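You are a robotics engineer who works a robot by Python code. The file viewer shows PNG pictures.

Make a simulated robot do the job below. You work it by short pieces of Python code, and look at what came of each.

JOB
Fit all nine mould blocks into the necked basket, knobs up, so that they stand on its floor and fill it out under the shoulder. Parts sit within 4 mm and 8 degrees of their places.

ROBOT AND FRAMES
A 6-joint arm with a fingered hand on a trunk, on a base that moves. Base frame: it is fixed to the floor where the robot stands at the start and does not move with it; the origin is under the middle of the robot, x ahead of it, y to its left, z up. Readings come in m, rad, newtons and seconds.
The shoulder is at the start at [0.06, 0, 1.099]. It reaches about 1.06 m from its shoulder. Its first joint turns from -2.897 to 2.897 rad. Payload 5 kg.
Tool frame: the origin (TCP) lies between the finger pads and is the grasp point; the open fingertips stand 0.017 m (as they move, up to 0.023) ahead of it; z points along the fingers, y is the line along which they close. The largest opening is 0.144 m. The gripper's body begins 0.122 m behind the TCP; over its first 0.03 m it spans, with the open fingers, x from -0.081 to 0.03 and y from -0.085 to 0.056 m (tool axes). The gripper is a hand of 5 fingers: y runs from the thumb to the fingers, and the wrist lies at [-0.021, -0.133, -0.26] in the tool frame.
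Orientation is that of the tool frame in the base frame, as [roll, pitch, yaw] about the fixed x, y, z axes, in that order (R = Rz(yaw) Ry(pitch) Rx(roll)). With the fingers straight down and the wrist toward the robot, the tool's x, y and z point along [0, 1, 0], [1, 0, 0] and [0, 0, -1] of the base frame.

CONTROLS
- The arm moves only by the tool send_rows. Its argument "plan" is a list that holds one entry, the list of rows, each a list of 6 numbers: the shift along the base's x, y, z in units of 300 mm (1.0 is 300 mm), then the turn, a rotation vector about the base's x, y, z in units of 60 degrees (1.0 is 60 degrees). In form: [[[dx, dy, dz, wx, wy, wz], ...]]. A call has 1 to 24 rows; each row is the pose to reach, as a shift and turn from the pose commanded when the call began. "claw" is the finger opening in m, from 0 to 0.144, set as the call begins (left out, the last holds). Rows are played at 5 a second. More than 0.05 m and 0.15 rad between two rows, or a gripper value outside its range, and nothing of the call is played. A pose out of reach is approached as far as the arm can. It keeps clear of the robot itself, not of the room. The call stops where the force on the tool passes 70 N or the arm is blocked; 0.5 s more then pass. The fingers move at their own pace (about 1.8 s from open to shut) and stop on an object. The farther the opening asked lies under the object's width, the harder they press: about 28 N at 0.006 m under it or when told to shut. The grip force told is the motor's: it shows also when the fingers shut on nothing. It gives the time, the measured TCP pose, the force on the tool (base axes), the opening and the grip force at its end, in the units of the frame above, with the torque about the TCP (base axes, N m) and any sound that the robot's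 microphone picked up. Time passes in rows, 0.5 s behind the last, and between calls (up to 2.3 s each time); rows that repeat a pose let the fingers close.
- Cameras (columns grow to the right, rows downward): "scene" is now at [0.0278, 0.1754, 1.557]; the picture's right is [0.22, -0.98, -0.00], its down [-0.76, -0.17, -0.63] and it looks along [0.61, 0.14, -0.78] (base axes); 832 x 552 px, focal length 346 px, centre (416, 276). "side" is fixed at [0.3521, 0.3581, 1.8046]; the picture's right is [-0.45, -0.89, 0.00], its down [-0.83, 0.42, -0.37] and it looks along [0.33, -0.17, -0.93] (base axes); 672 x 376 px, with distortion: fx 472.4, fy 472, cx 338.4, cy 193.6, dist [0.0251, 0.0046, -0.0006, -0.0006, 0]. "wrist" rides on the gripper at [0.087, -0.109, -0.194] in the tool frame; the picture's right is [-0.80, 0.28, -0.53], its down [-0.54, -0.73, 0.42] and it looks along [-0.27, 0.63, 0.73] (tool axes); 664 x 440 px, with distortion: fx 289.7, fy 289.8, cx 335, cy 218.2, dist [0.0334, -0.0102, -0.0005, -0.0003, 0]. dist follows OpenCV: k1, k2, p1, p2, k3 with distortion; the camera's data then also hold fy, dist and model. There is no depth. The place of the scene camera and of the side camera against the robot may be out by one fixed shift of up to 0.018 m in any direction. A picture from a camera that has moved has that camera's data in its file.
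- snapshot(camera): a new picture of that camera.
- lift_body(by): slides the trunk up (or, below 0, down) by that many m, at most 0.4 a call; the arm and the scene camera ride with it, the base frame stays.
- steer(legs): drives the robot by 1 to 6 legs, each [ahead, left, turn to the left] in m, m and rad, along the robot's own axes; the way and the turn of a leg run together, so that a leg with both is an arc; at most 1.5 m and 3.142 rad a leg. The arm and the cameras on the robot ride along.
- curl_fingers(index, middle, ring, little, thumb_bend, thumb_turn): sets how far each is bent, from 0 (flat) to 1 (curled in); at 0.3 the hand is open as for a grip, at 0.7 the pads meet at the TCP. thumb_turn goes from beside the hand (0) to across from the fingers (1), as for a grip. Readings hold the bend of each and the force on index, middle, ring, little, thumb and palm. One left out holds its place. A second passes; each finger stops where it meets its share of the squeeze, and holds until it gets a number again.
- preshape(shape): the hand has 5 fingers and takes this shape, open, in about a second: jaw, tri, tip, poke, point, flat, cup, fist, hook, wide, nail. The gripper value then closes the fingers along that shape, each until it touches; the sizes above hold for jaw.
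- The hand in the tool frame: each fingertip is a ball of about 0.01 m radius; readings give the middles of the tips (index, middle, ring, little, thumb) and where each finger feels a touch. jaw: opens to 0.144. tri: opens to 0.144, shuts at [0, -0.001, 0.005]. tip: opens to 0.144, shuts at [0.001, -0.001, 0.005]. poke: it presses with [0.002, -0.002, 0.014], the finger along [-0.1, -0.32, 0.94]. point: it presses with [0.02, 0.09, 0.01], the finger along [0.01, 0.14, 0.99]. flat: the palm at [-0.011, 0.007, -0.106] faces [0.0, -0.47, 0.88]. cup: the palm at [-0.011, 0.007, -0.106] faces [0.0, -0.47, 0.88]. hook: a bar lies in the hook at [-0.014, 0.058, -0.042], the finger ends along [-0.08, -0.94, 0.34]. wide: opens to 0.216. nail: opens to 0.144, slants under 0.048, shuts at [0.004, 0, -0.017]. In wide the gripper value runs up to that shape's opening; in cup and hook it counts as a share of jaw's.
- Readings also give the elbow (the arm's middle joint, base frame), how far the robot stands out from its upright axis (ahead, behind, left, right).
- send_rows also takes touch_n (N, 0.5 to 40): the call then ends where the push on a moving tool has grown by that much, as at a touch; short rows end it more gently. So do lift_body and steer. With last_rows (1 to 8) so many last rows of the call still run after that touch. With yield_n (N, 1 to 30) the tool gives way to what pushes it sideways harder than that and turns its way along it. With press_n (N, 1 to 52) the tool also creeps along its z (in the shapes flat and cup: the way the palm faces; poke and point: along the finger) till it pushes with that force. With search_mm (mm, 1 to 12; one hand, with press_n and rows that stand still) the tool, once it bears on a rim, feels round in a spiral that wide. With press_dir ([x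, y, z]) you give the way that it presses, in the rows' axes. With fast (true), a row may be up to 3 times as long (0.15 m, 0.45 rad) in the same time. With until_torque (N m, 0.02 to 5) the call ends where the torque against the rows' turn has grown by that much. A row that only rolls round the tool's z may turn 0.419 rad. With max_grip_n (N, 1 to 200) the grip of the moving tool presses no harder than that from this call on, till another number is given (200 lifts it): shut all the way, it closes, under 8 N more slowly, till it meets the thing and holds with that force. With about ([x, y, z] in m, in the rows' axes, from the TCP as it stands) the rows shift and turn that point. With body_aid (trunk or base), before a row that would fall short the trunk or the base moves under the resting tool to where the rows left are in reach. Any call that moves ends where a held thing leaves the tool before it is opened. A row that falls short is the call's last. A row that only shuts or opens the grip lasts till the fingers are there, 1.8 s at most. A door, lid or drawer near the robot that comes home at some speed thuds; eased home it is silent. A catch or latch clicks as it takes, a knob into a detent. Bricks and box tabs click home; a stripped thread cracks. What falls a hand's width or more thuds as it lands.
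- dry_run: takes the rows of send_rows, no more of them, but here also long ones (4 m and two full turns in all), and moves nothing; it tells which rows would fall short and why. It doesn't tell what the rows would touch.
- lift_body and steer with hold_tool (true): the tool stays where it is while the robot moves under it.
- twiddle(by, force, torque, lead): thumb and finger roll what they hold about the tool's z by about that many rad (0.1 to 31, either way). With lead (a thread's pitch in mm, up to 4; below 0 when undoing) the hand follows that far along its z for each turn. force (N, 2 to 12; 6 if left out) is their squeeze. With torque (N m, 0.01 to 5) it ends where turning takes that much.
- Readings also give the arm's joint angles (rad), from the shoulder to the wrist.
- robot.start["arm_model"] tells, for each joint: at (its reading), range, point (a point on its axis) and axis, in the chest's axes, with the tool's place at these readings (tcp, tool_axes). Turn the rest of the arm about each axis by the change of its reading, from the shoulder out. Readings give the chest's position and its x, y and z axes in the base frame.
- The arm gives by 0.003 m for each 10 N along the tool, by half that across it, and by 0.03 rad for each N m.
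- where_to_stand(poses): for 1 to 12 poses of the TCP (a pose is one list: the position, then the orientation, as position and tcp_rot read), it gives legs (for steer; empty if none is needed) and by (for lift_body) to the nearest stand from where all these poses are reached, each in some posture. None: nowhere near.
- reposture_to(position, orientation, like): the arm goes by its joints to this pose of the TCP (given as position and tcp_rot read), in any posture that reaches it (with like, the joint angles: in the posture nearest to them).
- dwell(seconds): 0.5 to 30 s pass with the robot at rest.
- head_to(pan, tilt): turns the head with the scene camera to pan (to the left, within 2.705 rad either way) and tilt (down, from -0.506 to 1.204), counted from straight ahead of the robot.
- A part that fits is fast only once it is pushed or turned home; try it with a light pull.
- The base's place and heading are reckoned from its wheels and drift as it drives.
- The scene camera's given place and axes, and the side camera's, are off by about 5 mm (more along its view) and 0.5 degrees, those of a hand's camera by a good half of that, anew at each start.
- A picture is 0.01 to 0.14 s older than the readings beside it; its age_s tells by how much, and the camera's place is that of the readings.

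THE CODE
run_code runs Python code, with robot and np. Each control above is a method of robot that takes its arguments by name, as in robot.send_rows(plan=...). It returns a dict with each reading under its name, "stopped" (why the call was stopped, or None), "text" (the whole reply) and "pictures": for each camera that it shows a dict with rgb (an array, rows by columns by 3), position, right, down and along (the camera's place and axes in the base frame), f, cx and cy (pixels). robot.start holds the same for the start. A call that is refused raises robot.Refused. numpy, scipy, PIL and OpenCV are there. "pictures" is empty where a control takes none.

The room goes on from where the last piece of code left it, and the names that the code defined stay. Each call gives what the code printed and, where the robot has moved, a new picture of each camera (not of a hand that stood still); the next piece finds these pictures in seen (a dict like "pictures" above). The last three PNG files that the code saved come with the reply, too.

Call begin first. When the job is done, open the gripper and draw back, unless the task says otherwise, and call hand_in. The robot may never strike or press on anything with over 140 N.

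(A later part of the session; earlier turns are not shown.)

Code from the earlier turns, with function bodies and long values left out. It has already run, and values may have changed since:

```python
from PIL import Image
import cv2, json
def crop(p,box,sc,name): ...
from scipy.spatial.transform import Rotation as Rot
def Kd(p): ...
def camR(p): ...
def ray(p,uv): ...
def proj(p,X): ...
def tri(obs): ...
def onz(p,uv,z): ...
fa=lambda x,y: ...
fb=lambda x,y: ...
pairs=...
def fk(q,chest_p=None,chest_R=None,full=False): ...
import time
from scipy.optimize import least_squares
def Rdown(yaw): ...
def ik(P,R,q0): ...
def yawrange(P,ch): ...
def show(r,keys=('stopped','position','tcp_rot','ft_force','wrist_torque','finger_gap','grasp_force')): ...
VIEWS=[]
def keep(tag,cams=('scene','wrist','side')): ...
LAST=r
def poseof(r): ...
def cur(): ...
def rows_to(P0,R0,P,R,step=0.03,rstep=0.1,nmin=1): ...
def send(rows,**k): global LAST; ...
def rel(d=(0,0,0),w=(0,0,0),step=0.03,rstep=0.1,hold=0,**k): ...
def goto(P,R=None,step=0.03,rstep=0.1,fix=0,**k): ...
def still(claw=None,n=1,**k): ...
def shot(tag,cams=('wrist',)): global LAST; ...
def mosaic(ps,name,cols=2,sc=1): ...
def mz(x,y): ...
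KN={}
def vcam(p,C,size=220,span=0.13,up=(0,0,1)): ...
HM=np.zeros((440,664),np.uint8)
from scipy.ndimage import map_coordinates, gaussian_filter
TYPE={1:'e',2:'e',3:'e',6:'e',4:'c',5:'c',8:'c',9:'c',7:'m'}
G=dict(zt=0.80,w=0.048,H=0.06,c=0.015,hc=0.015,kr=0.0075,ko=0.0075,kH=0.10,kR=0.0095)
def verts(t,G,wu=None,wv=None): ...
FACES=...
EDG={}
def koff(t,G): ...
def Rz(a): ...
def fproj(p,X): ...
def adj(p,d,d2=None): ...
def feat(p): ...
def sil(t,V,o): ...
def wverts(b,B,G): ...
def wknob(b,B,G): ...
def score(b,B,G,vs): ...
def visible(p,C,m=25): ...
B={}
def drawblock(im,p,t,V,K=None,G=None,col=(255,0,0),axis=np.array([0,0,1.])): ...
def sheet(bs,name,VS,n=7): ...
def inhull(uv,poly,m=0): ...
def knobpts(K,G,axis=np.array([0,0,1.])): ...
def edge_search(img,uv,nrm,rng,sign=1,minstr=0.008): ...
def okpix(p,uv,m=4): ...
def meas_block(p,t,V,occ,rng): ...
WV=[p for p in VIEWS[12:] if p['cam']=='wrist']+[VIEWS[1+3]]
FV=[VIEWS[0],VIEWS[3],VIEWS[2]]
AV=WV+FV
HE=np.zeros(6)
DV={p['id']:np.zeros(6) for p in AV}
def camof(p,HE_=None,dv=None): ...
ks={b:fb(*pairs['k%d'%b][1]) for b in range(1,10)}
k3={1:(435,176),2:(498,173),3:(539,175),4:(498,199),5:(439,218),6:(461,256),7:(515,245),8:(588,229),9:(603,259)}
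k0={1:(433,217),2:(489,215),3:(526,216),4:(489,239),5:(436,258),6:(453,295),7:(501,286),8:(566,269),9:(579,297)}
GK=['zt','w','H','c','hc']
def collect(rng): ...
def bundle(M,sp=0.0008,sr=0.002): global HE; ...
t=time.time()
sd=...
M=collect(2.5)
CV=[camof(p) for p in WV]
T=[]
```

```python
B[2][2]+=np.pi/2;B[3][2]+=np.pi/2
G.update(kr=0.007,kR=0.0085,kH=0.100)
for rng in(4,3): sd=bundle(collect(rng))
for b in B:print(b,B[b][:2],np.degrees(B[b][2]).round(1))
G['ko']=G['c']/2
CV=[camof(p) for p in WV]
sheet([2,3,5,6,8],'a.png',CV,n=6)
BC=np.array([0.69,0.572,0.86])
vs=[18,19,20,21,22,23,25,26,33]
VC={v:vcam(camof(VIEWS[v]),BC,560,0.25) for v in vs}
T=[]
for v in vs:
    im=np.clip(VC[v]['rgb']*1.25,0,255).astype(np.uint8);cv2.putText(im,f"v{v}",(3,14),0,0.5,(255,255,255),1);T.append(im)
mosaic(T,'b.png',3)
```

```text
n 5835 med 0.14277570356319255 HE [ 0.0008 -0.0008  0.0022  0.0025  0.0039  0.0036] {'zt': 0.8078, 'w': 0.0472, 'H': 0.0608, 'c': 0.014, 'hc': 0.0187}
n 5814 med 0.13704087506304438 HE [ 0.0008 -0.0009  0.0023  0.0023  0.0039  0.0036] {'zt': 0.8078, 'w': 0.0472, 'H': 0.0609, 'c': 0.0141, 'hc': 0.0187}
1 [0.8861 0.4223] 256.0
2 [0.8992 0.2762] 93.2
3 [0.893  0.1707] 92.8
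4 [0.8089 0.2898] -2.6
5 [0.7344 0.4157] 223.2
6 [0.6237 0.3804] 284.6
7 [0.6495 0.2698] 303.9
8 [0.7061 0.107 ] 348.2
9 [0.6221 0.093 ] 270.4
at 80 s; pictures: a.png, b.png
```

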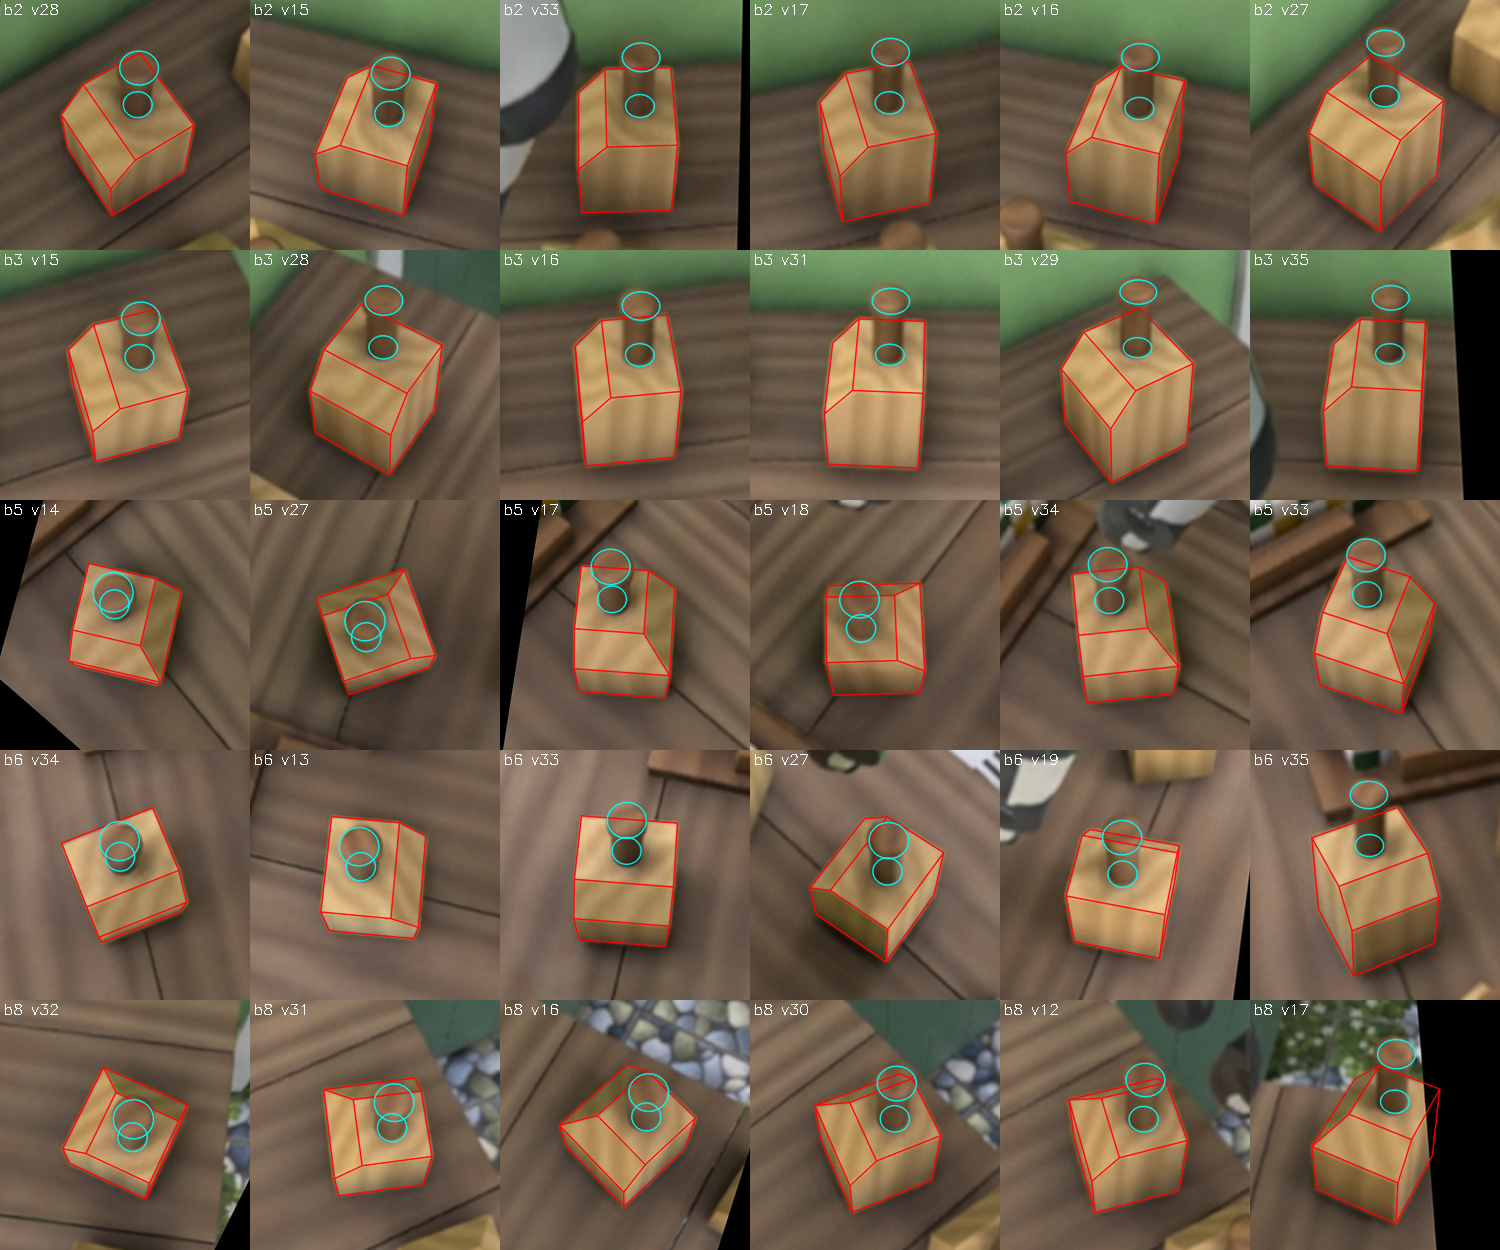

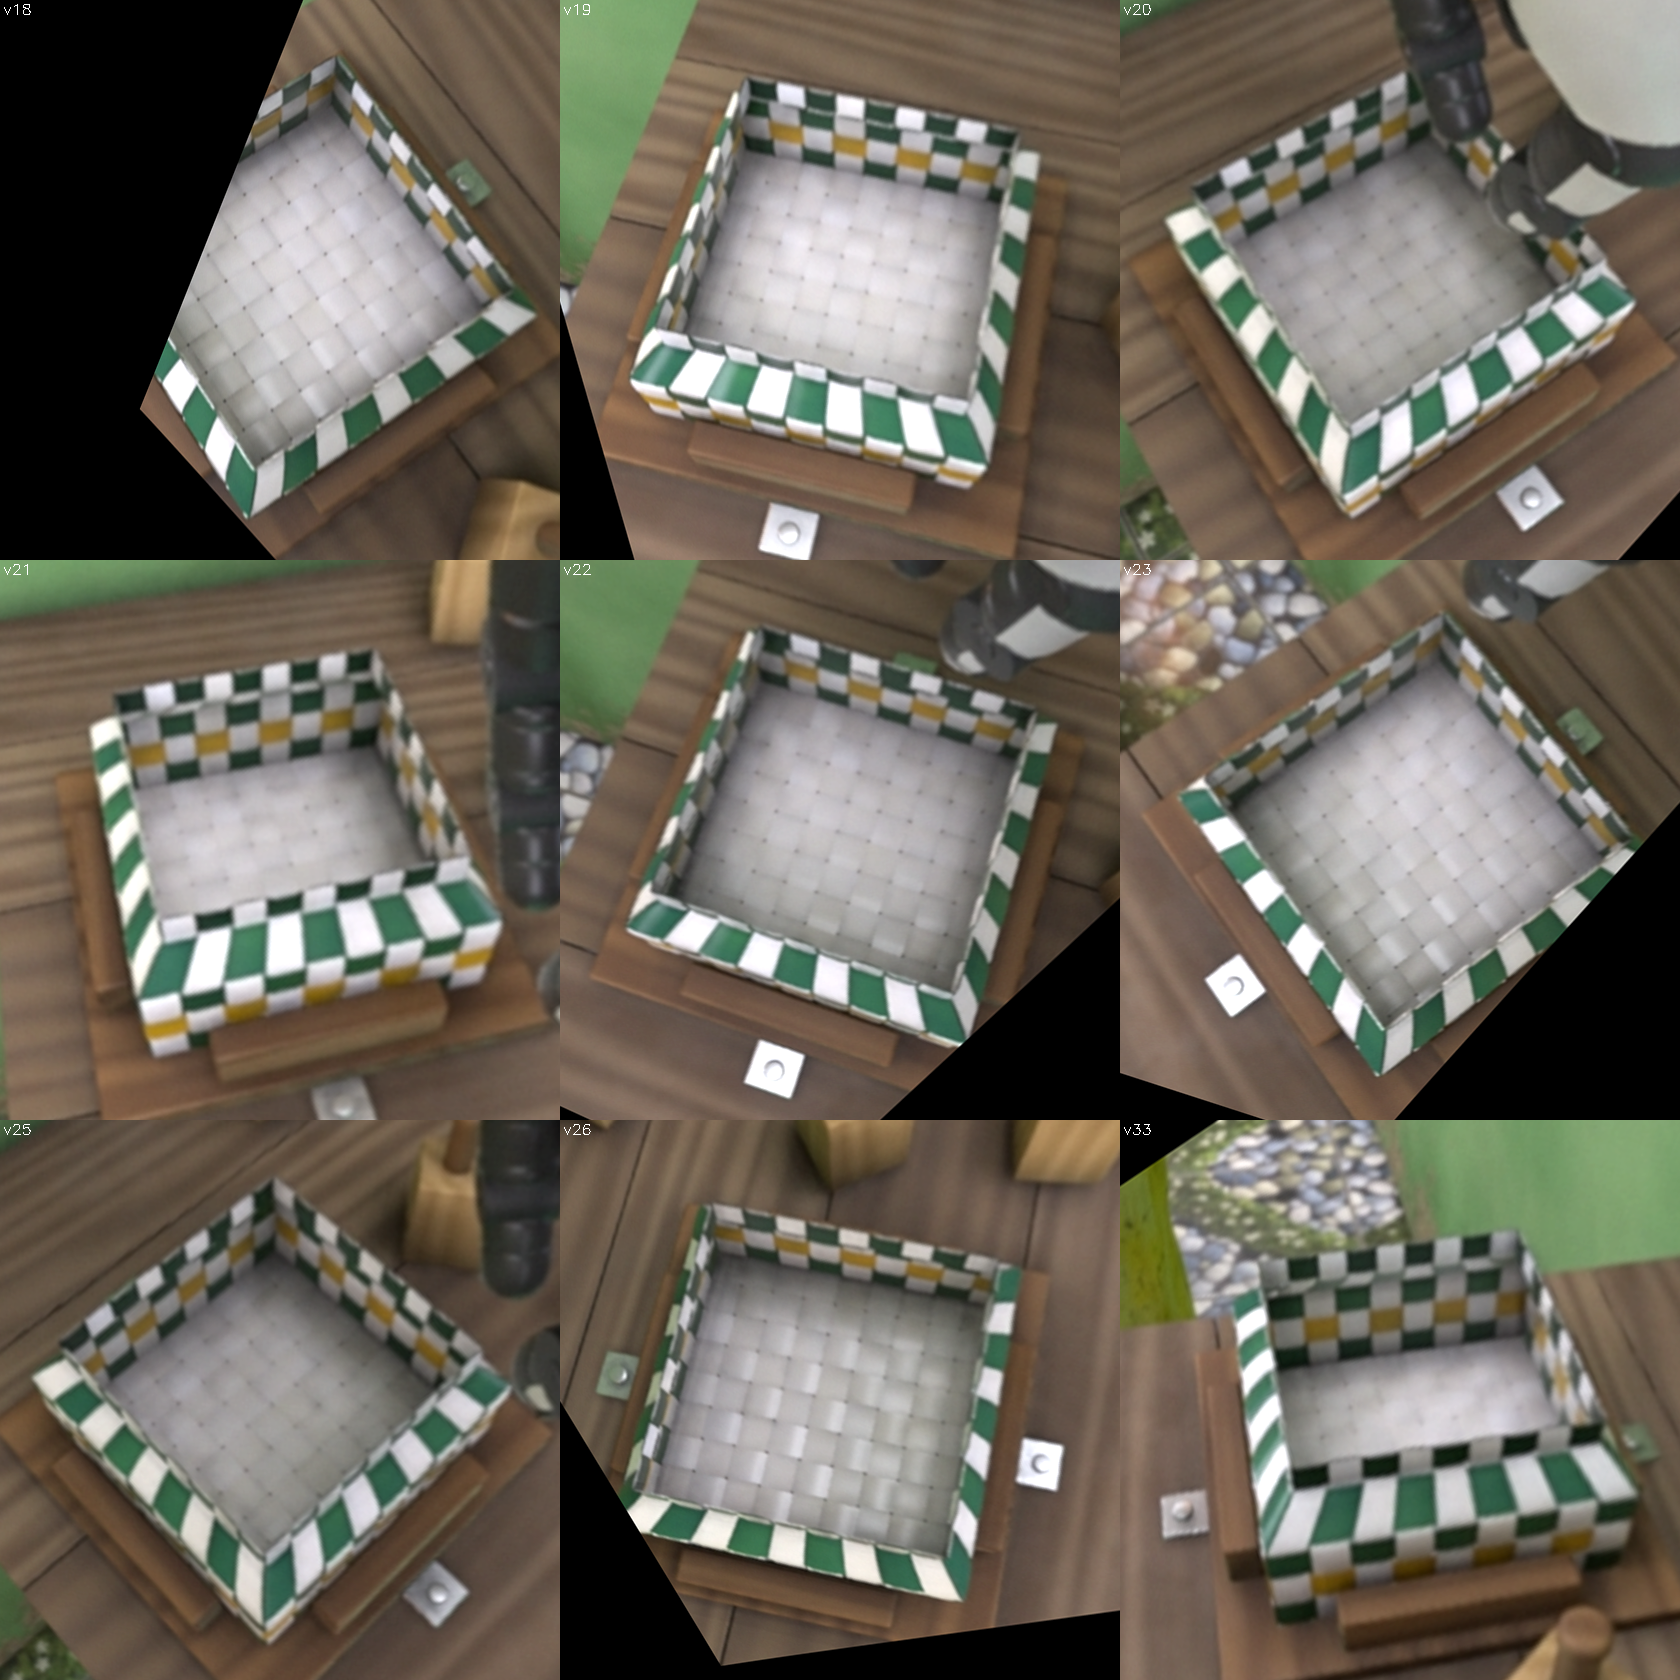

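```python
SG={'FL':(1,1),'FR':(1,-1),'NR':(-1,-1),'NL':(-1,1)}
rim={18:dict(FL=(336,57),NR=(258,462),FR=(511,283)),19:dict(FL=(746,78),FR=(1018,133),NR=(969,400),NL=(656,329)),20:dict(FL=(1191,189),NL=(1349,420),NR=(1603,262)),
21:dict(FL=(115,696),FR=(374,650),NR=(470,857),NL=(160,920)),22:dict(FL=(756,627),FR=(1035,712),NR=(953,988),NL=(653,884)),23:dict(FL=(1447,613),NL=(1202,779),NR=(1386,1021)),
25:dict(FR=(275,1178),FL=(59,1344),NL=(265,1548),NR=(483,1357)),26:dict(FR=(712,1203),NR=(1000,1263),NL=(946,1555),FL=(634,1492)),33:dict(NL=(1256,1261),FL=(1520,1229),FR=(1603,1425),NR=(1294,1467))}
sho={18:dict(FR=(536,316),NR=(249,517)),19:dict(NL=(631,381),NR=(987,466),FR=(1040,154)),20:dict(FL=(1164,219),NL=(1343,497),NR=(1636,298)),21:dict(FL=(90,731),NL=(139,1001),NR=(502,919)),
22:dict(NL=(627,927),NR=(966,1044),FR=(1057,724)),23:dict(NL=(1179,794),NR=(1381,1076)),25:dict(FL=(33,1377),NL=(265,1622),NR=(513,1389)),26:dict(NL=(964,1600),NR=(1022,1271)),33:dict(NR=(1266,1556),FR=(1641,1505))}
bot={21:dict(NL=(156,1056),NR=(485,981)),33:dict(NR=(1279,1621),FR=(1619,1562))}
flo={18:dict(FL=(333,108)),23:dict(FL=(1441,660),NL=(1232,805)),25:dict(FR=(273,1253))}
for v in VC: VC[v]['R']=camR(VC[v])
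def f(x):
    R=[]
    for D,(a,b,z) in((rim,x[3:6]),(sho,x[6:9]),(bot,(x[6],x[7],x[9])),(flo,(x[6]-.001,x[7]-.001,x[10]))):
        for v,d in D.items():
            for k,uv in d.items():
                X=Rz(x[2])@[SG[k][0]*a,SG[k][1]*b,z]+[x[0],x[1],0];R.append(fproj(VC[v],X)[0]-np.array(uv)%560)
    return np.concatenate(R)
r_=least_squares(f,[.69,.572,.1,.06,.06,.89,.073,.073,.86,.815,.817],x_scale=0.001);print(r_.x,np.degrees(r_.x[2]),np.sqrt(np.mean(r_.fun**2)))
xb=r_.x
for k in SG: print(k,*tri([(VC[v],np.array(d[k])%560) for v,d in rim.items() if k in d]))
BK=dict(x=xb[0],y=xb[1],a=xb[2],n=xb[3:5].mean(),zr=xb[5],o=xb[6:8].mean(),zs=xb[8],zf=xb[10])
def bw(u,v,z): return Rz(BK['a'])@[u,v,z]+[BK['x'],BK['y'],0]
def drawbasket(im,p,col=(255,0,255)):
    p=dict(p);p['R']=camR(p)
    for h,z in((BK['n'],BK['zr']),(BK['o'],BK['zs']),(BK['o']-.001,BK['zf'])):
        X=np.array([bw(a*h,b*h,z) for a,b in SG.values()]);cv2.polylines(im,[(fproj(p,X)*16).astype(np.int32)],True,col,1,cv2.LINE_AA,4)
T=[]
for v in vs:
    im=np.clip(VC[v]['rgb']*1.25,0,255).astype(np.uint8);drawbasket(im,VC[v]);T.append(im)
mosaic(T,'b.png',3)
```

```text
[0.698  0.5714 0.1019 0.0603 0.0603 0.899  0.0747 0.0749 0.8658 0.8178 0.815 ] 5.839627487001404 3.6065541098755802
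FL [0.7516 0.6384 0.899 ] [0.0007, 0.0002, 0.0009, 0.001, 0.0013, 0.0011, 0.0006, 0.0011, 0.0012]
FR [0.7641 0.5175 0.8987] [0.0028, 0.0002, 0.0004, 0.0005, 0.0005, 0.0008, 0.0017]
NR [0.6439 0.5058 0.8981] [0.002, 0.0007, 0.0011, 0.0017, 0.0019, 0.003, 0.0032, 0.0015, 0.0006]
NL [0.6312 0.6247 0.9014] [0.0013, 0.0012, 0.0012, 0.0024, 0.0011, 0.0008, 0.0004, 0.0013]
at 80 s; pictures: b.png
```

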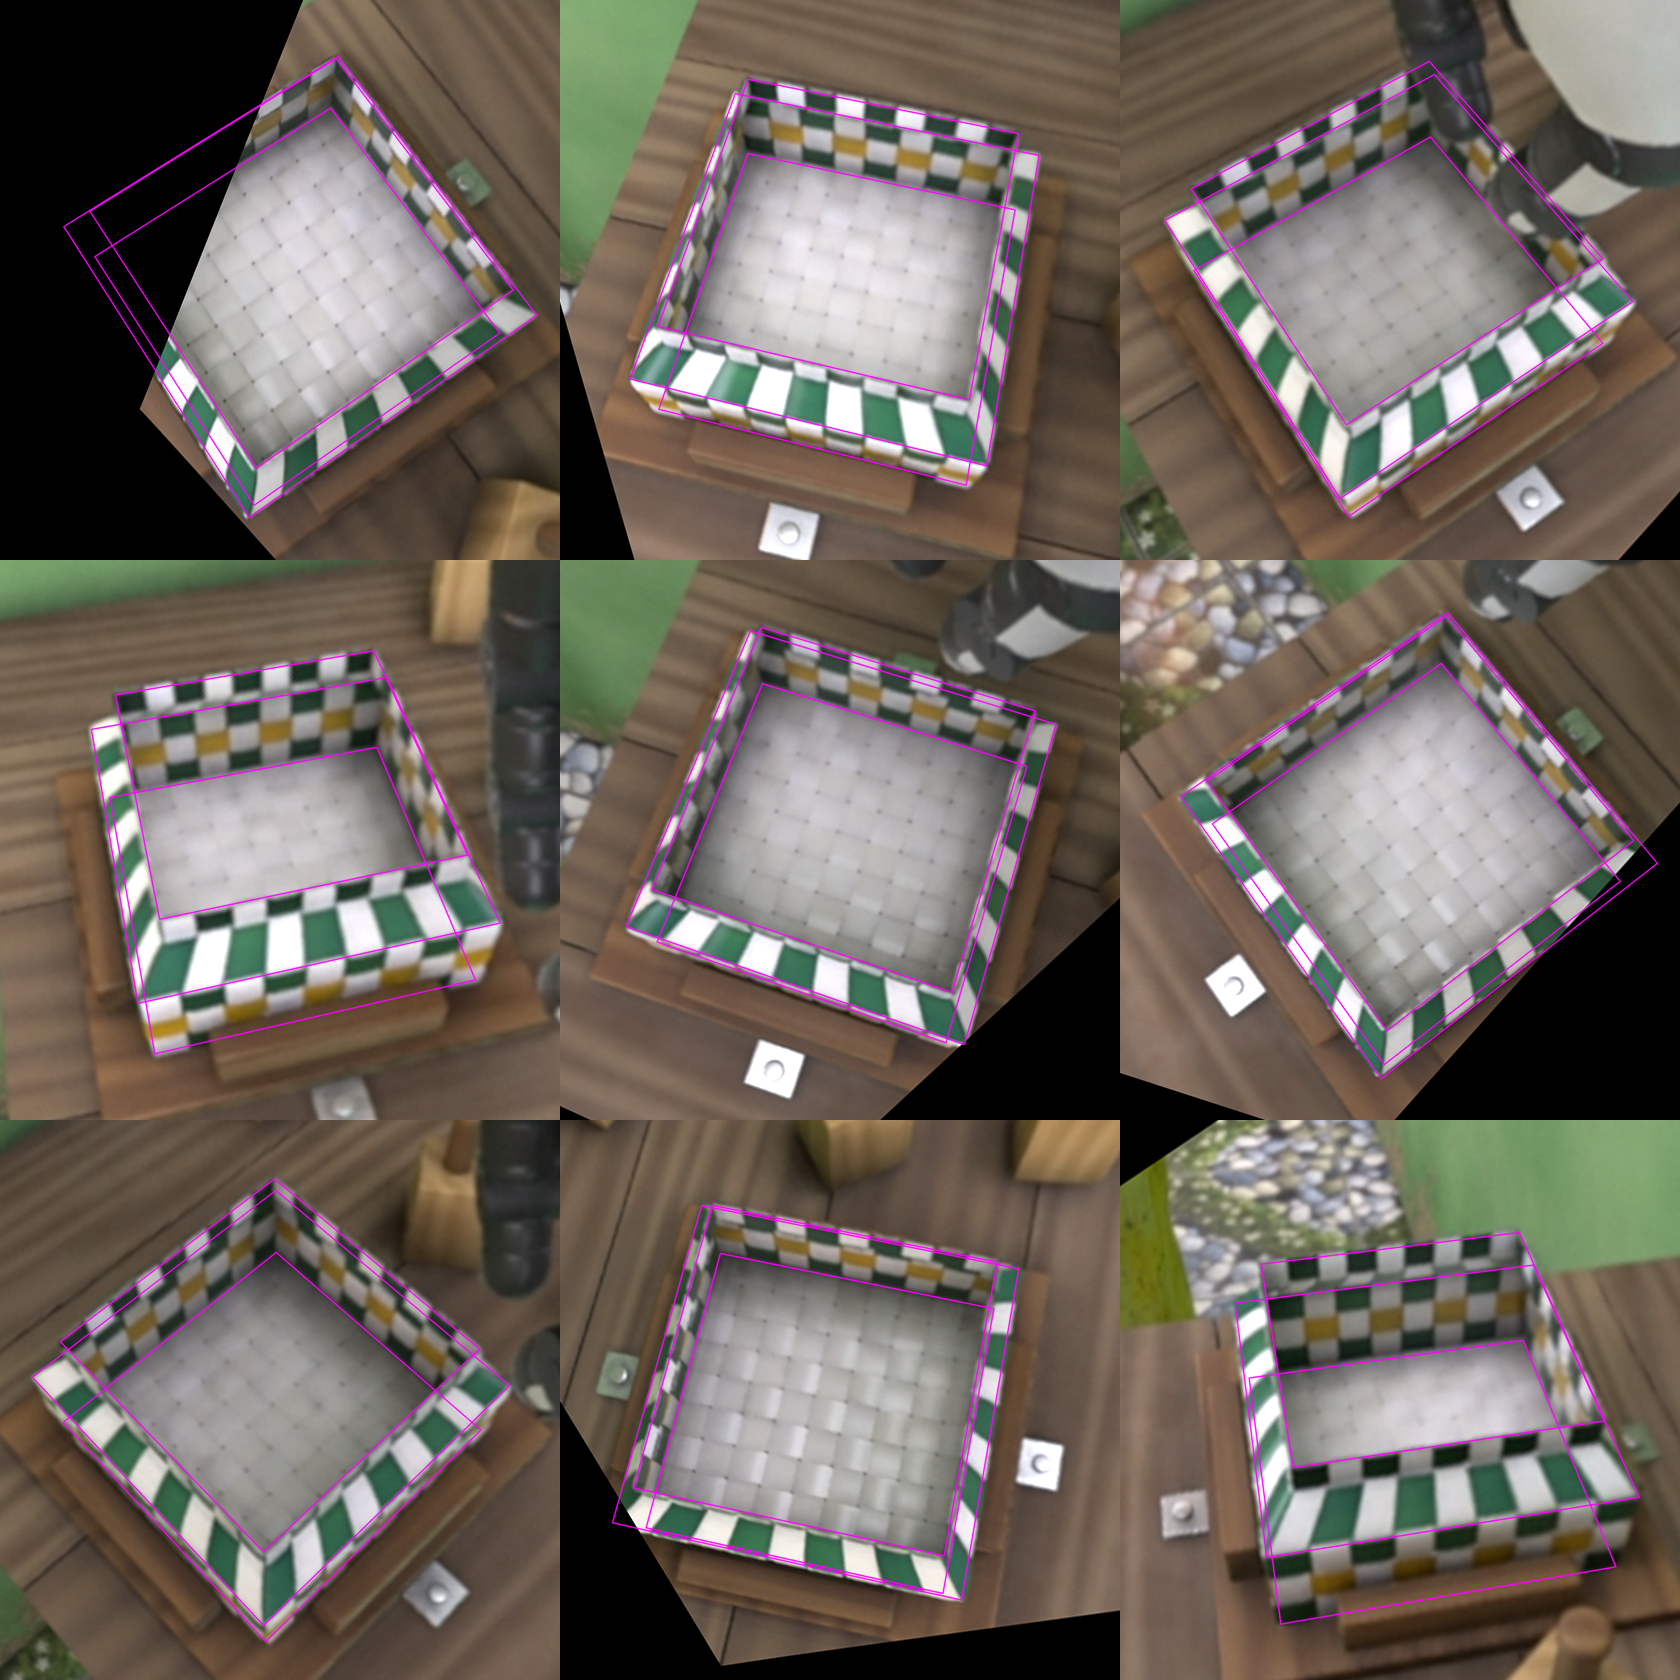

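```python
BK['zf']=0.817
def tipsw(r=None):
    r=r or LAST;P,R=poseof(r);return np.array(r['fingertips'])@R.T+P
K=wknob(7,B,G);ztop=G['zt']+G['kH']
r=goto((K[0]-0.0307,K[1],0.975),0,claw=0.04)
r=goto((K[0]-0.0307,K[1],ztop+0.016+0.012),0,fix=2); show(r); print(tipsw(),K,ztop)
r=rel((0,0,-0.02),step=0.001,touch_n=1.5); print(r['text']); print(tipsw())
```

```text
{'stopped': None, 'position': [0.6189, 0.2697, 0.9364], 'tcp_rot': [-3.141, 0.003, 1.57], 'ft_force': [-0.6, 0.0, 0.3], 'wrist_torque': [0.02, -0.01, -0.03], 'finger_gap': 0.0402, 'grasp_force': 0.1}
[[0.649  0.27   0.9314]
 [0.6138 0.2579 1.0036]
 [0.6094 0.2342 1.0157]
 [0.6085 0.2176 1.0245]
 [0.5883 0.2694 0.9323]] [0.6495 0.2698 0.8078] 0.9077849549171279
STOP stopped in row 15: the force on the tool changed by as much as was asked; the commanded pose now lies on the row's line, as far along as the tool got
clock: 88.3
position: [0.62, 0.2714, 0.9242]
tcp_rot: [-3.141, 0.003, 1.57]
ft_force: [0.1, 0.4, 1.2]
wrist_torque: [0.02, -0.06, 0.0]
finger_gap: 0.0405
grasp_force: 0.0
shape: tip
bend: [0.59, 0.93, 0.95, 0.96, 0.59, 1.0]
finger forces: [1.0, 0.0, 0.1, 0.0, 0.1, 0.0]
fingertips: [[0.0003, 0.0301, 0.005], [-0.012, -0.0051, -0.0672], [-0.0357, -0.0095, -0.0792], [-0.0524, -0.0104, -0.0879], [-0.0003, -0.0306, 0.0041]]
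touch: [[0.0046, 0.0324, 0.0183], -, -, -, -]
joint angles: [0.248, -0.325, 0.0, 2.297, 0.113, 0.646, -0.607]
elbow: [0.1043, 0.3472, 1.3088]
joints allow a turn about the tool's z of: [0.0, -1.92]
trunk travel left (down, up): [-0.37, 0.22]
robot x, y, heading: [0.1183, 0.3325, -0.003]
stands out: [0.567, 0.319, 0.319, 0.319]
chest position: [0.1185, 0.3289, 0.9613]
chest axes: [[1.0, -0.0027, -0.0002], [0.0027, 1.0, -0.0003], [0.0002, 0.0003, 1.0]]
head pan, tilt: [0.002, 0.899]
stopped in row 15: the force on the tool changed by as much as was asked; the commanded pose now lies on the row's line, as far along as the tool got
[[0.6501 0.2717 0.9192]
 [0.6149 0.2596 0.9914]
 [0.6105 0.2359 1.0035]
 [0.6096 0.2193 1.0123]
 [0.5894 0.2711 0.9201]]
at 88 s; pictures: scene, wrist, side
```

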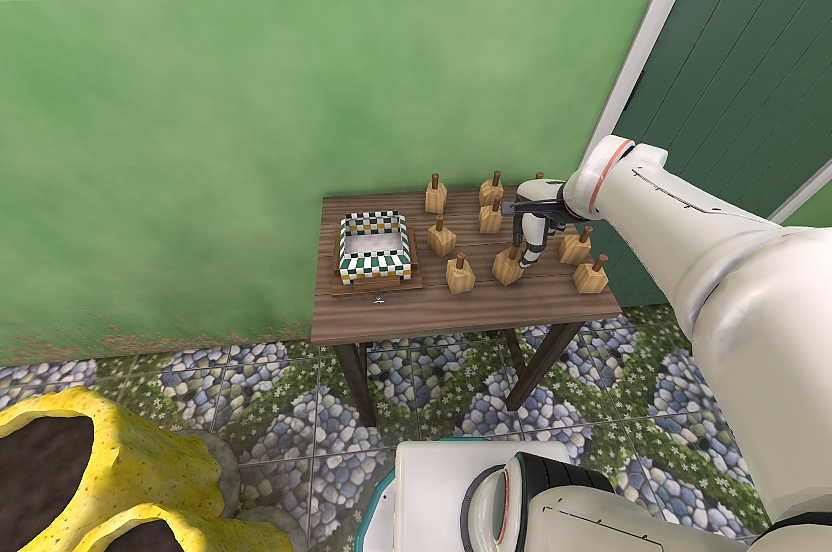

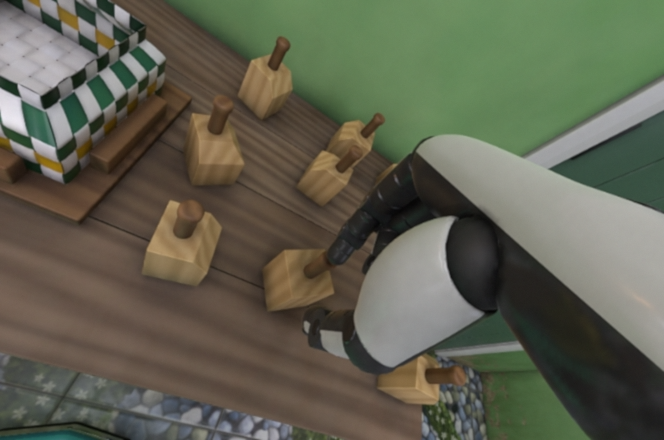

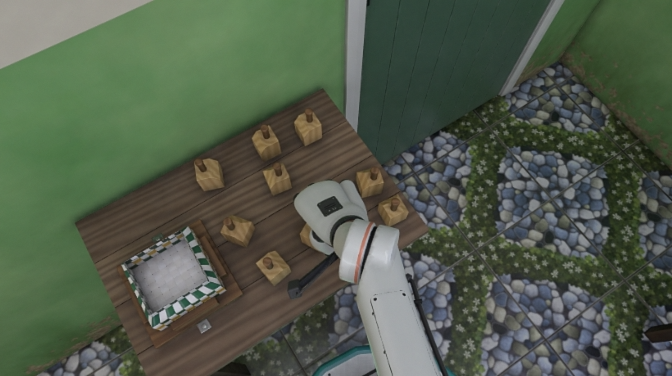

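```python
CP,CR=cur()   # filtered estimate of the commanded pose
def upd(g=0.25):
    global CP,CR
    P,R=cur(); CP=CP+g*(P-CP); CR=Rot.from_rotvec(g*Rot.from_matrix(R@CR.T).as_rotvec()).as_matrix()@CR
def mv(P=None,R=None,d=None,step=0.03,rstep=0.1,hold=1,g=0.2,**k):
    global CP,CR
    P=CP+np.array(d if d is not None else (0,0,0)) if P is None else np.array(P,float)
    R=CR if R is None else (Rdown(np.radians(R)) if np.isscalar(R) else R)
    r=rel(P-CP,Rot.from_matrix(R@CR.T).as_rotvec(),step,rstep,hold=hold,**k)
    if r['stopped']: CP,CR=cur()
    else:
        CP,CR=P,R; e=cur()[0]-P
        if np.linalg.norm(e)>0.004: print('off',e)
        upd(g)
    return r
mv(d=(0,0,0.01),step=0.005)
mv((K[0],K[1],0.935),0,claw=0.036)
for dz in(0.003,0.007,0.011,0.016):
    mv((K[0],K[1],0.9082-dz+0.005),0,step=0.005)
    r=still(0.0,3,max_grip_n=5); r=still(None,3)
    t=np.array(r['fingertips'])
    print(dz,r['position'],r['finger_gap'],r['grasp_force'],t[0],t[4],r['ft_force'],r.get('touch'))
    if dz==0.011: g1=shot('probe',('wrist','scene'))
    r=still(0.03,3)
mv(d=(0,0,0.04),step=0.01)
v=vcam(camof(g1['wrist']) ,K+[0,0,0.08],600,0.12);Image.fromarray(np.clip(v['rgb']*1.5,0,255).astype(np.uint8)).save('a.png')
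```

```text
0.003 [0.6492, 0.2687, 0.9101] 0.0127 4.9 [0.0008 0.0129 0.0059] [-0.0001 -0.0197  0.0046] [0.8, -0.4, 0.4] [[0.0012, 0.0058, 0.0077], None, None, None, [0.0016, -0.0114, 0.0063]]
0.007 [0.6498, 0.2695, 0.9063] 0.0147 5.1 [0.0011 0.0158 0.0058] [-0.0007 -0.0189  0.0038] [0.8, 0.1, -0.2] [[0.0017, 0.0066, 0.0072], None, None, None, [0.0017, -0.0095, 0.0061]]
0.011 [0.6503, 0.2697, 0.9021] 0.0114 5.1 [0.0019 0.0164 0.0062] [ 0.0002 -0.016   0.0038] [-0.3, 0.0, -0.3] [[0.0029, 0.0099, 0.0028], None, None, None, [0.0015, -0.007, 0.0014]]
0.016 [0.6496, 0.2691, 0.8958] 0.0056 5.0 [0.0011 0.0156 0.0059] [-0.0001 -0.0163  0.0056] [-0.8, 0.1, 0.0] [[0.0017, 0.0074, 0.0058], None, None, None, [0.0027, -0.0086, 0.0042]]
at 114 s; pictures: scene, wrist, side, a.png
```

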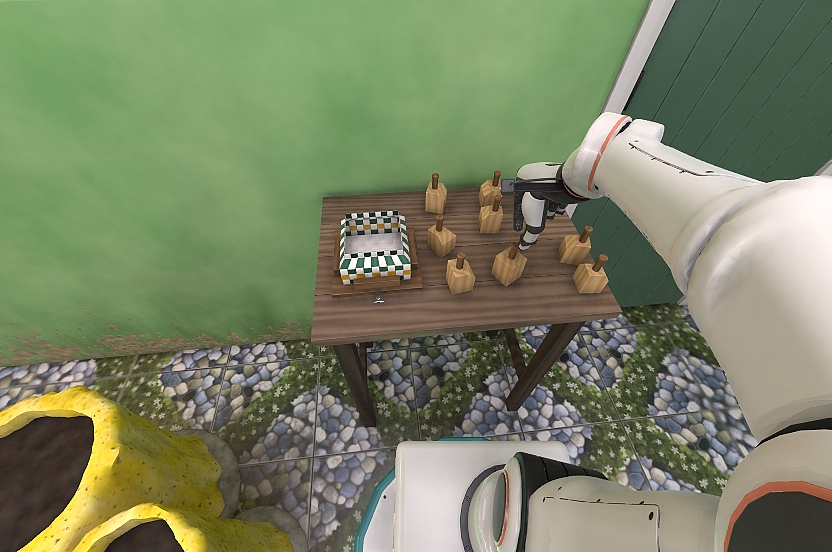

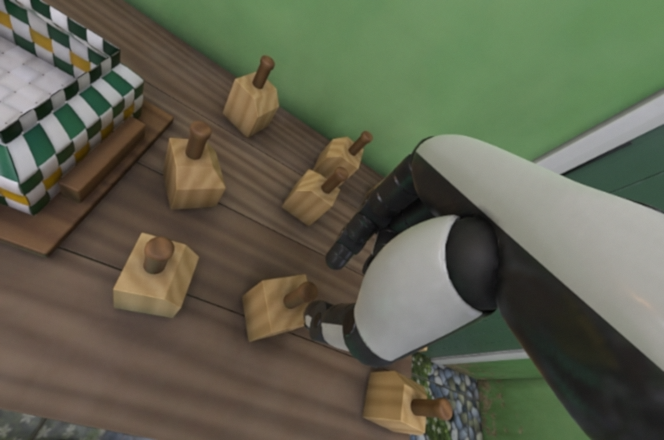

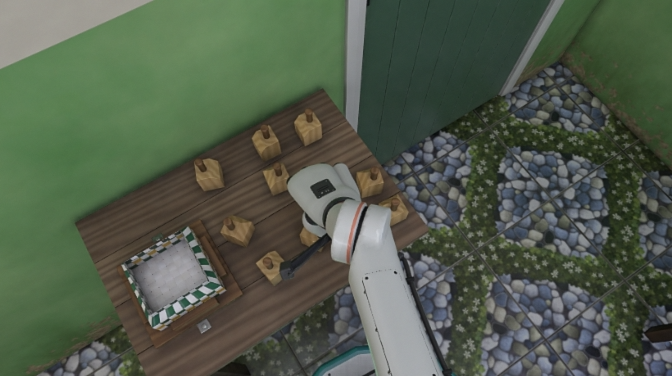

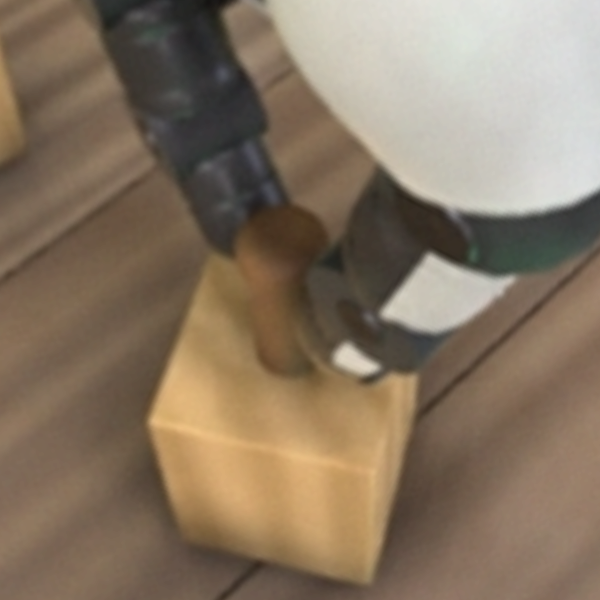

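```python
ZG=0.9082-0.010+0.005   # TCP height for a pinch just under the head
ZC=1.03                 # carrying height
def yawof(R): return np.degrees(np.arctan2(R[1,1],R[0,1]))
def pick(b,psi,force=12,lift=True,zg=None):
    K=wknob(b,B,G); off=Rdown(np.radians(psi))@np.array([0.0008,-0.0008,0]); xy=K[:2]-off[:2]
    if CP[2]<0.95: mv((CP[0],CP[1],0.96))
    mv((*xy,max(0.96,min(CP[2],1.0))),psi,claw=0.036)
    mv((*xy,0.935),psi,step=0.015)
    r=mv((*xy,zg or ZG),psi,step=0.005,touch_n=3)
    if r['stopped']: return r
    r=still(0.0,3,max_grip_n=5); r=still(0.0,3,max_grip_n=force)
    t=np.array(r['fingertips']);print('grip',r['position'],r['finger_gap'],r['grasp_force'],t[0],t[4],r['ft_force'],r.get('touch'))
    if lift:
        r=mv(d=(0,0,0.02),step=0.005,hold=2);t=np.array(r['fingertips']);print('lifted',r['finger_gap'],r['grasp_force'],t[0],t[4],r['ft_force'],r.get('touch'))
    return r
def toolcam(p):
    # wrist picture with its camera in the tool frame
    q=camof(p,None,np.zeros(6));P,R=p['tcp'];q['position']=R.T@(q['position']-P);q['R']=R.T@q['R'];q['right'],q['down'],q['along']=q['R'].T;return q
HM2=np.zeros((440,664),np.uint8)
cv2.fillPoly(HM2,[np.array([(410,145),(435,128),(480,133),(560,172),(664,205),(664,440),(570,440),(520,365),(490,325),(385,362),(345,342),(312,327),(304,312),(307,292),(316,275),(321,258),(335,232),(375,190)])],1)
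GRIPZ=0.090
def inhand(p,t,yaw0,x0=None,plot='a.png',zs=0.0012,verbose=True):
    # block pose in the levelled tool frame (x along tool y, z up), turned about the pinch point
    q=toolcam(p);q['HM']=HM2;F=Rdown(0)
    q['position']=F@q['position'];q['R']=F@q['R'];q['right'],q['down'],q['along']=q['R'].T;feat(q)
    tp=np.array(p['tips']);mid=F@((tp[0]+tp[4])/2); V0=verts(t,G)-koff(t,G)-[0,0,GRIPZ]
    def pose(x): return Rot.from_rotvec([x[3],x[4],0]).as_matrix()@Rz(x[5]),x[:3]
    x=np.r_[mid,0,0,np.radians(yaw0)] if x0 is None else np.array(x0)
    for rng in(7,5,3,2.5):
        R,T=pose(x);V=V0@R.T+T;Kb=T-R[:,2]*GRIPZ
        m=meas_block(q,t,V,[fproj(q,knobpts(Kb,G,R[:,2]))],rng)
        # shank edges
        ax=R[:,2];sd_=np.cross(ax,T-q['position']);sd_/=np.linalg.norm(sd_);zz=np.linspace(0.064,0.082,5);km=[]
        for sg in(-1,1):
            X=Kb+zz[:,None]*ax+sg*G['kr']*sd_;uv=fproj(q,X);n=fproj(q,X+sg*sd_*.001)-uv;n/=np.linalg.norm(n,axis=1)[:,None]
            mm,ok=edge_search(q['Y'],uv,n,min(rng,4),-1);ok&=okpix(q,uv)&inhull(uv+3*n,fproj(q,V),-1)
            km+=[(z,sg,*a,*b) for z,a,b,o in zip(zz,mm,n,ok) if o]
        km=np.array(km).reshape(-1,6)
        def f(x):
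            R,T=pose(x);V=V0@R.T+T;a=V[m[:,0].astype(int)];c=V[m[:,1].astype(int)]
            r1=((fproj(q,a+m[:,2:3]*(c-a))-m[:,3:5])*m[:,5:7]).sum(1)
            r2=((fproj(q,T+(km[:,:1]-GRIPZ)*R[:,2]+km[:,1:2]*(G['kr']-.0003)*sd_)-km[:,2:4])*km[:,4:6]).sum(1) if len(km) else []
            return np.r_[r1,r2,(x[:3]-mid)/[0.001,0.001,zs]*0.5]
        r_=least_squares(f,x,loss='soft_l1',f_scale=0.4,x_scale=[1e-3]*3+[.02]*3);x=r_.x
    R,T=pose(x);V=V0@R.T+T;sd=0.3*np.sqrt(np.diag(np.linalg.inv(r_.jac.T@r_.jac)))
    if verbose: print('inhand T',(T*1000).round(1),'tilt',np.degrees(x[3:5]).round(1),'yaw',np.degrees(x[5]).round(1),'(exp',round(yaw0,1),') n',len(m),len(km),'res',np.abs(r_.fun[:-3]).mean().round(2),'sd',np.degrees(sd[3:]).round(1))
    if plot:
        v=vcam(q,T-[0,0,0.04],500,0.13);im=np.clip(v['rgb']*1.4,0,255).astype(np.uint8);im0=im.copy();drawblock(im,v,t,V,T-R[:,2]*GRIPZ,G,axis=R[:,2]);mosaic([im0,im],plot)
    return x
beta=np.degrees(BK['a'])
psi=beta+45-17.6
pick(8,psi)
o=shot('hand');x8=inhand(o['wrist'],'c',np.degrees(B[8][2])-psi)
```

```text
grip [0.6977, 0.1004, 0.9016] 0.0113 12.1 [0.002  0.0159 0.0066] [ 0.0006 -0.0173  0.0049] [0.1, -0.1, 0.7] [[0.0007, 0.0089, 0.003], None, None, None, [0.0007, -0.0082, 0.0026]]
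lifted 0.0114 12.0 [0.002  0.0159 0.0066] [ 0.0006 -0.0173  0.0049] [-0.2, 0.3, -1.7] [[0.0004, 0.009, 0.0032], None, None, None, [0.0017, -0.0077, 0.0025]]
inhand T [-1.1  1.6 -4.3] tilt [ 0.1 -0.6] yaw 315.7 (exp 314.9 ) n 50 3 res 0.23 sd [0.3 0.3 0.2]
at 125 s; pictures: scene, wrist, side, a.png
```

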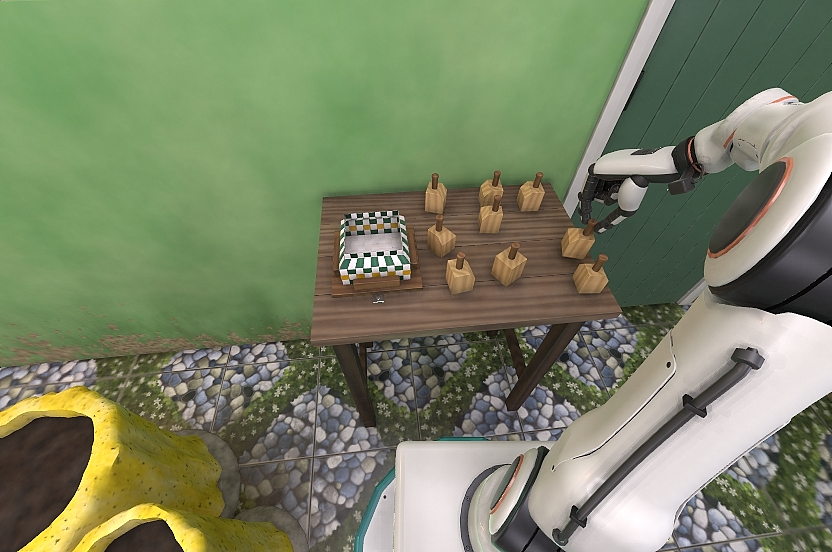

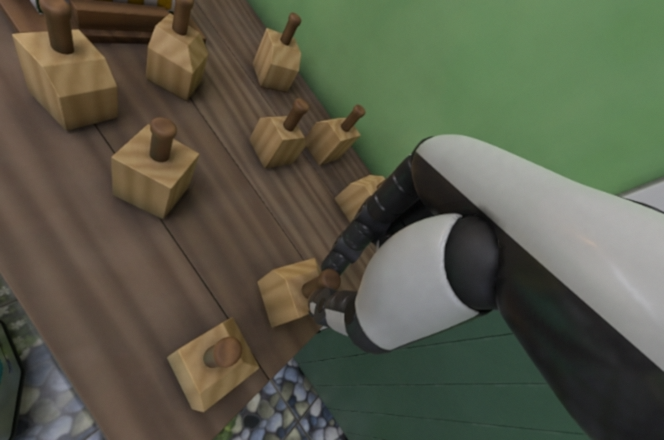

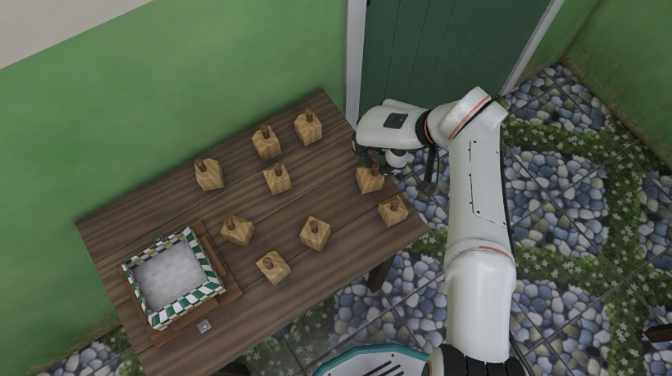

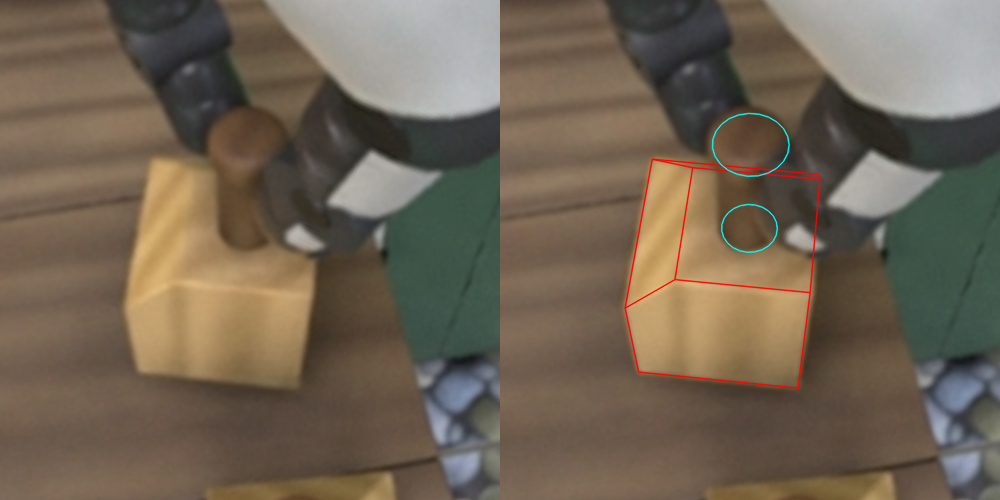

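```python
def hand_geom(x,t):
    R=Rot.from_rotvec([x[3],x[4],0]).as_matrix()@Rz(x[5]); cb=x[:3]+R@(-koff(t,G)-[0,0,GRIPZ]); return R,cb
def tcp_for(x,t,u,v,h,adeg,level=True):
    # TCP pose that puts the held block's bottom centre at basket (u,v), h over the floor, with yaw adeg in the basket
    Rb,cb=hand_geom(x,t); a=BK['a']+np.radians(adeg)
    Q=Rz(a)@Rb.T if level else Rz(a-x[5])
    return bw(u,v,BK['zf']+h)-Q@cb, Q@Rdown(0)
def held_uv(x,t,P=None,R=None):
    if P is None: P,R=cur()
    Rb,cb=hand_geom(x,t);Q=R@Rdown(0).T;c=Rz(-BK['a'])@(P+Q@cb-bw(0,0,BK['zf']));M=Rz(-BK['a'])@Q@Rb
    return (c*1000).round(1),round(np.degrees(np.arctan2(M[1,0],M[0,0])),1),np.degrees(M[:2,2]).round(1)
mv((CP[0],CP[1],ZC),step=0.015)
P,R=tcp_for(x8,'c',0.024,0.024,0.10,0);print(P,yawof(R))
mv((P[0],P[1],ZC),R,step=0.025)
o=shot('over',('wrist','scene','side'));x8=inhand(o['wrist'],'c',315,x8)
def overlay(o,x,t,name='b.png',placed=()):
    T=[]
    for c in o:
        p=o[c]
        q=camof(p,None,np.zeros(6) if c=='wrist' else (DV[3] if c=='scene' else DV[2]))
        v=vcam(q,bw(0,0,0.88),600,0.24);im=np.clip(v['rgb']*(1.3 if c!='scene' else 1),0,255).astype(np.uint8);drawbasket(im,v)
        if x is not None:
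            P,R=p['tcp'];Rb,cb=hand_geom(x,t);Q=R@Rdown(0).T;V=verts(t,G)@(Q@Rb).T+P+Q@cb;drawblock(im,v,t,V)
        for b in placed:
            g=dict(G);g['zt']=BK['zf'];drawblock(im,v,TYPE[b],wverts(b,B,g),wknob(b,B,g),G,col=(0,0,255))
        T.append(im)
    mosaic(T,name,3)
overlay(o,x8,'c');print(held_uv(x8,'c'))
```

```text
[0.715  0.5899 1.0112] 50.158181691825135
inhand T [ 1.5  1.8 -6.3] tilt [-0.3  0.8] yaw 311.7 (exp 315 ) n 51 4 res 0.27 sd [0.3 0.5 0.2]
(array([ 25. ,  23.6, 117.3]), np.float64(-3.8), array([0.9, 1.3]))
at 132 s; pictures: scene, wrist, side, a.png, b.png
```

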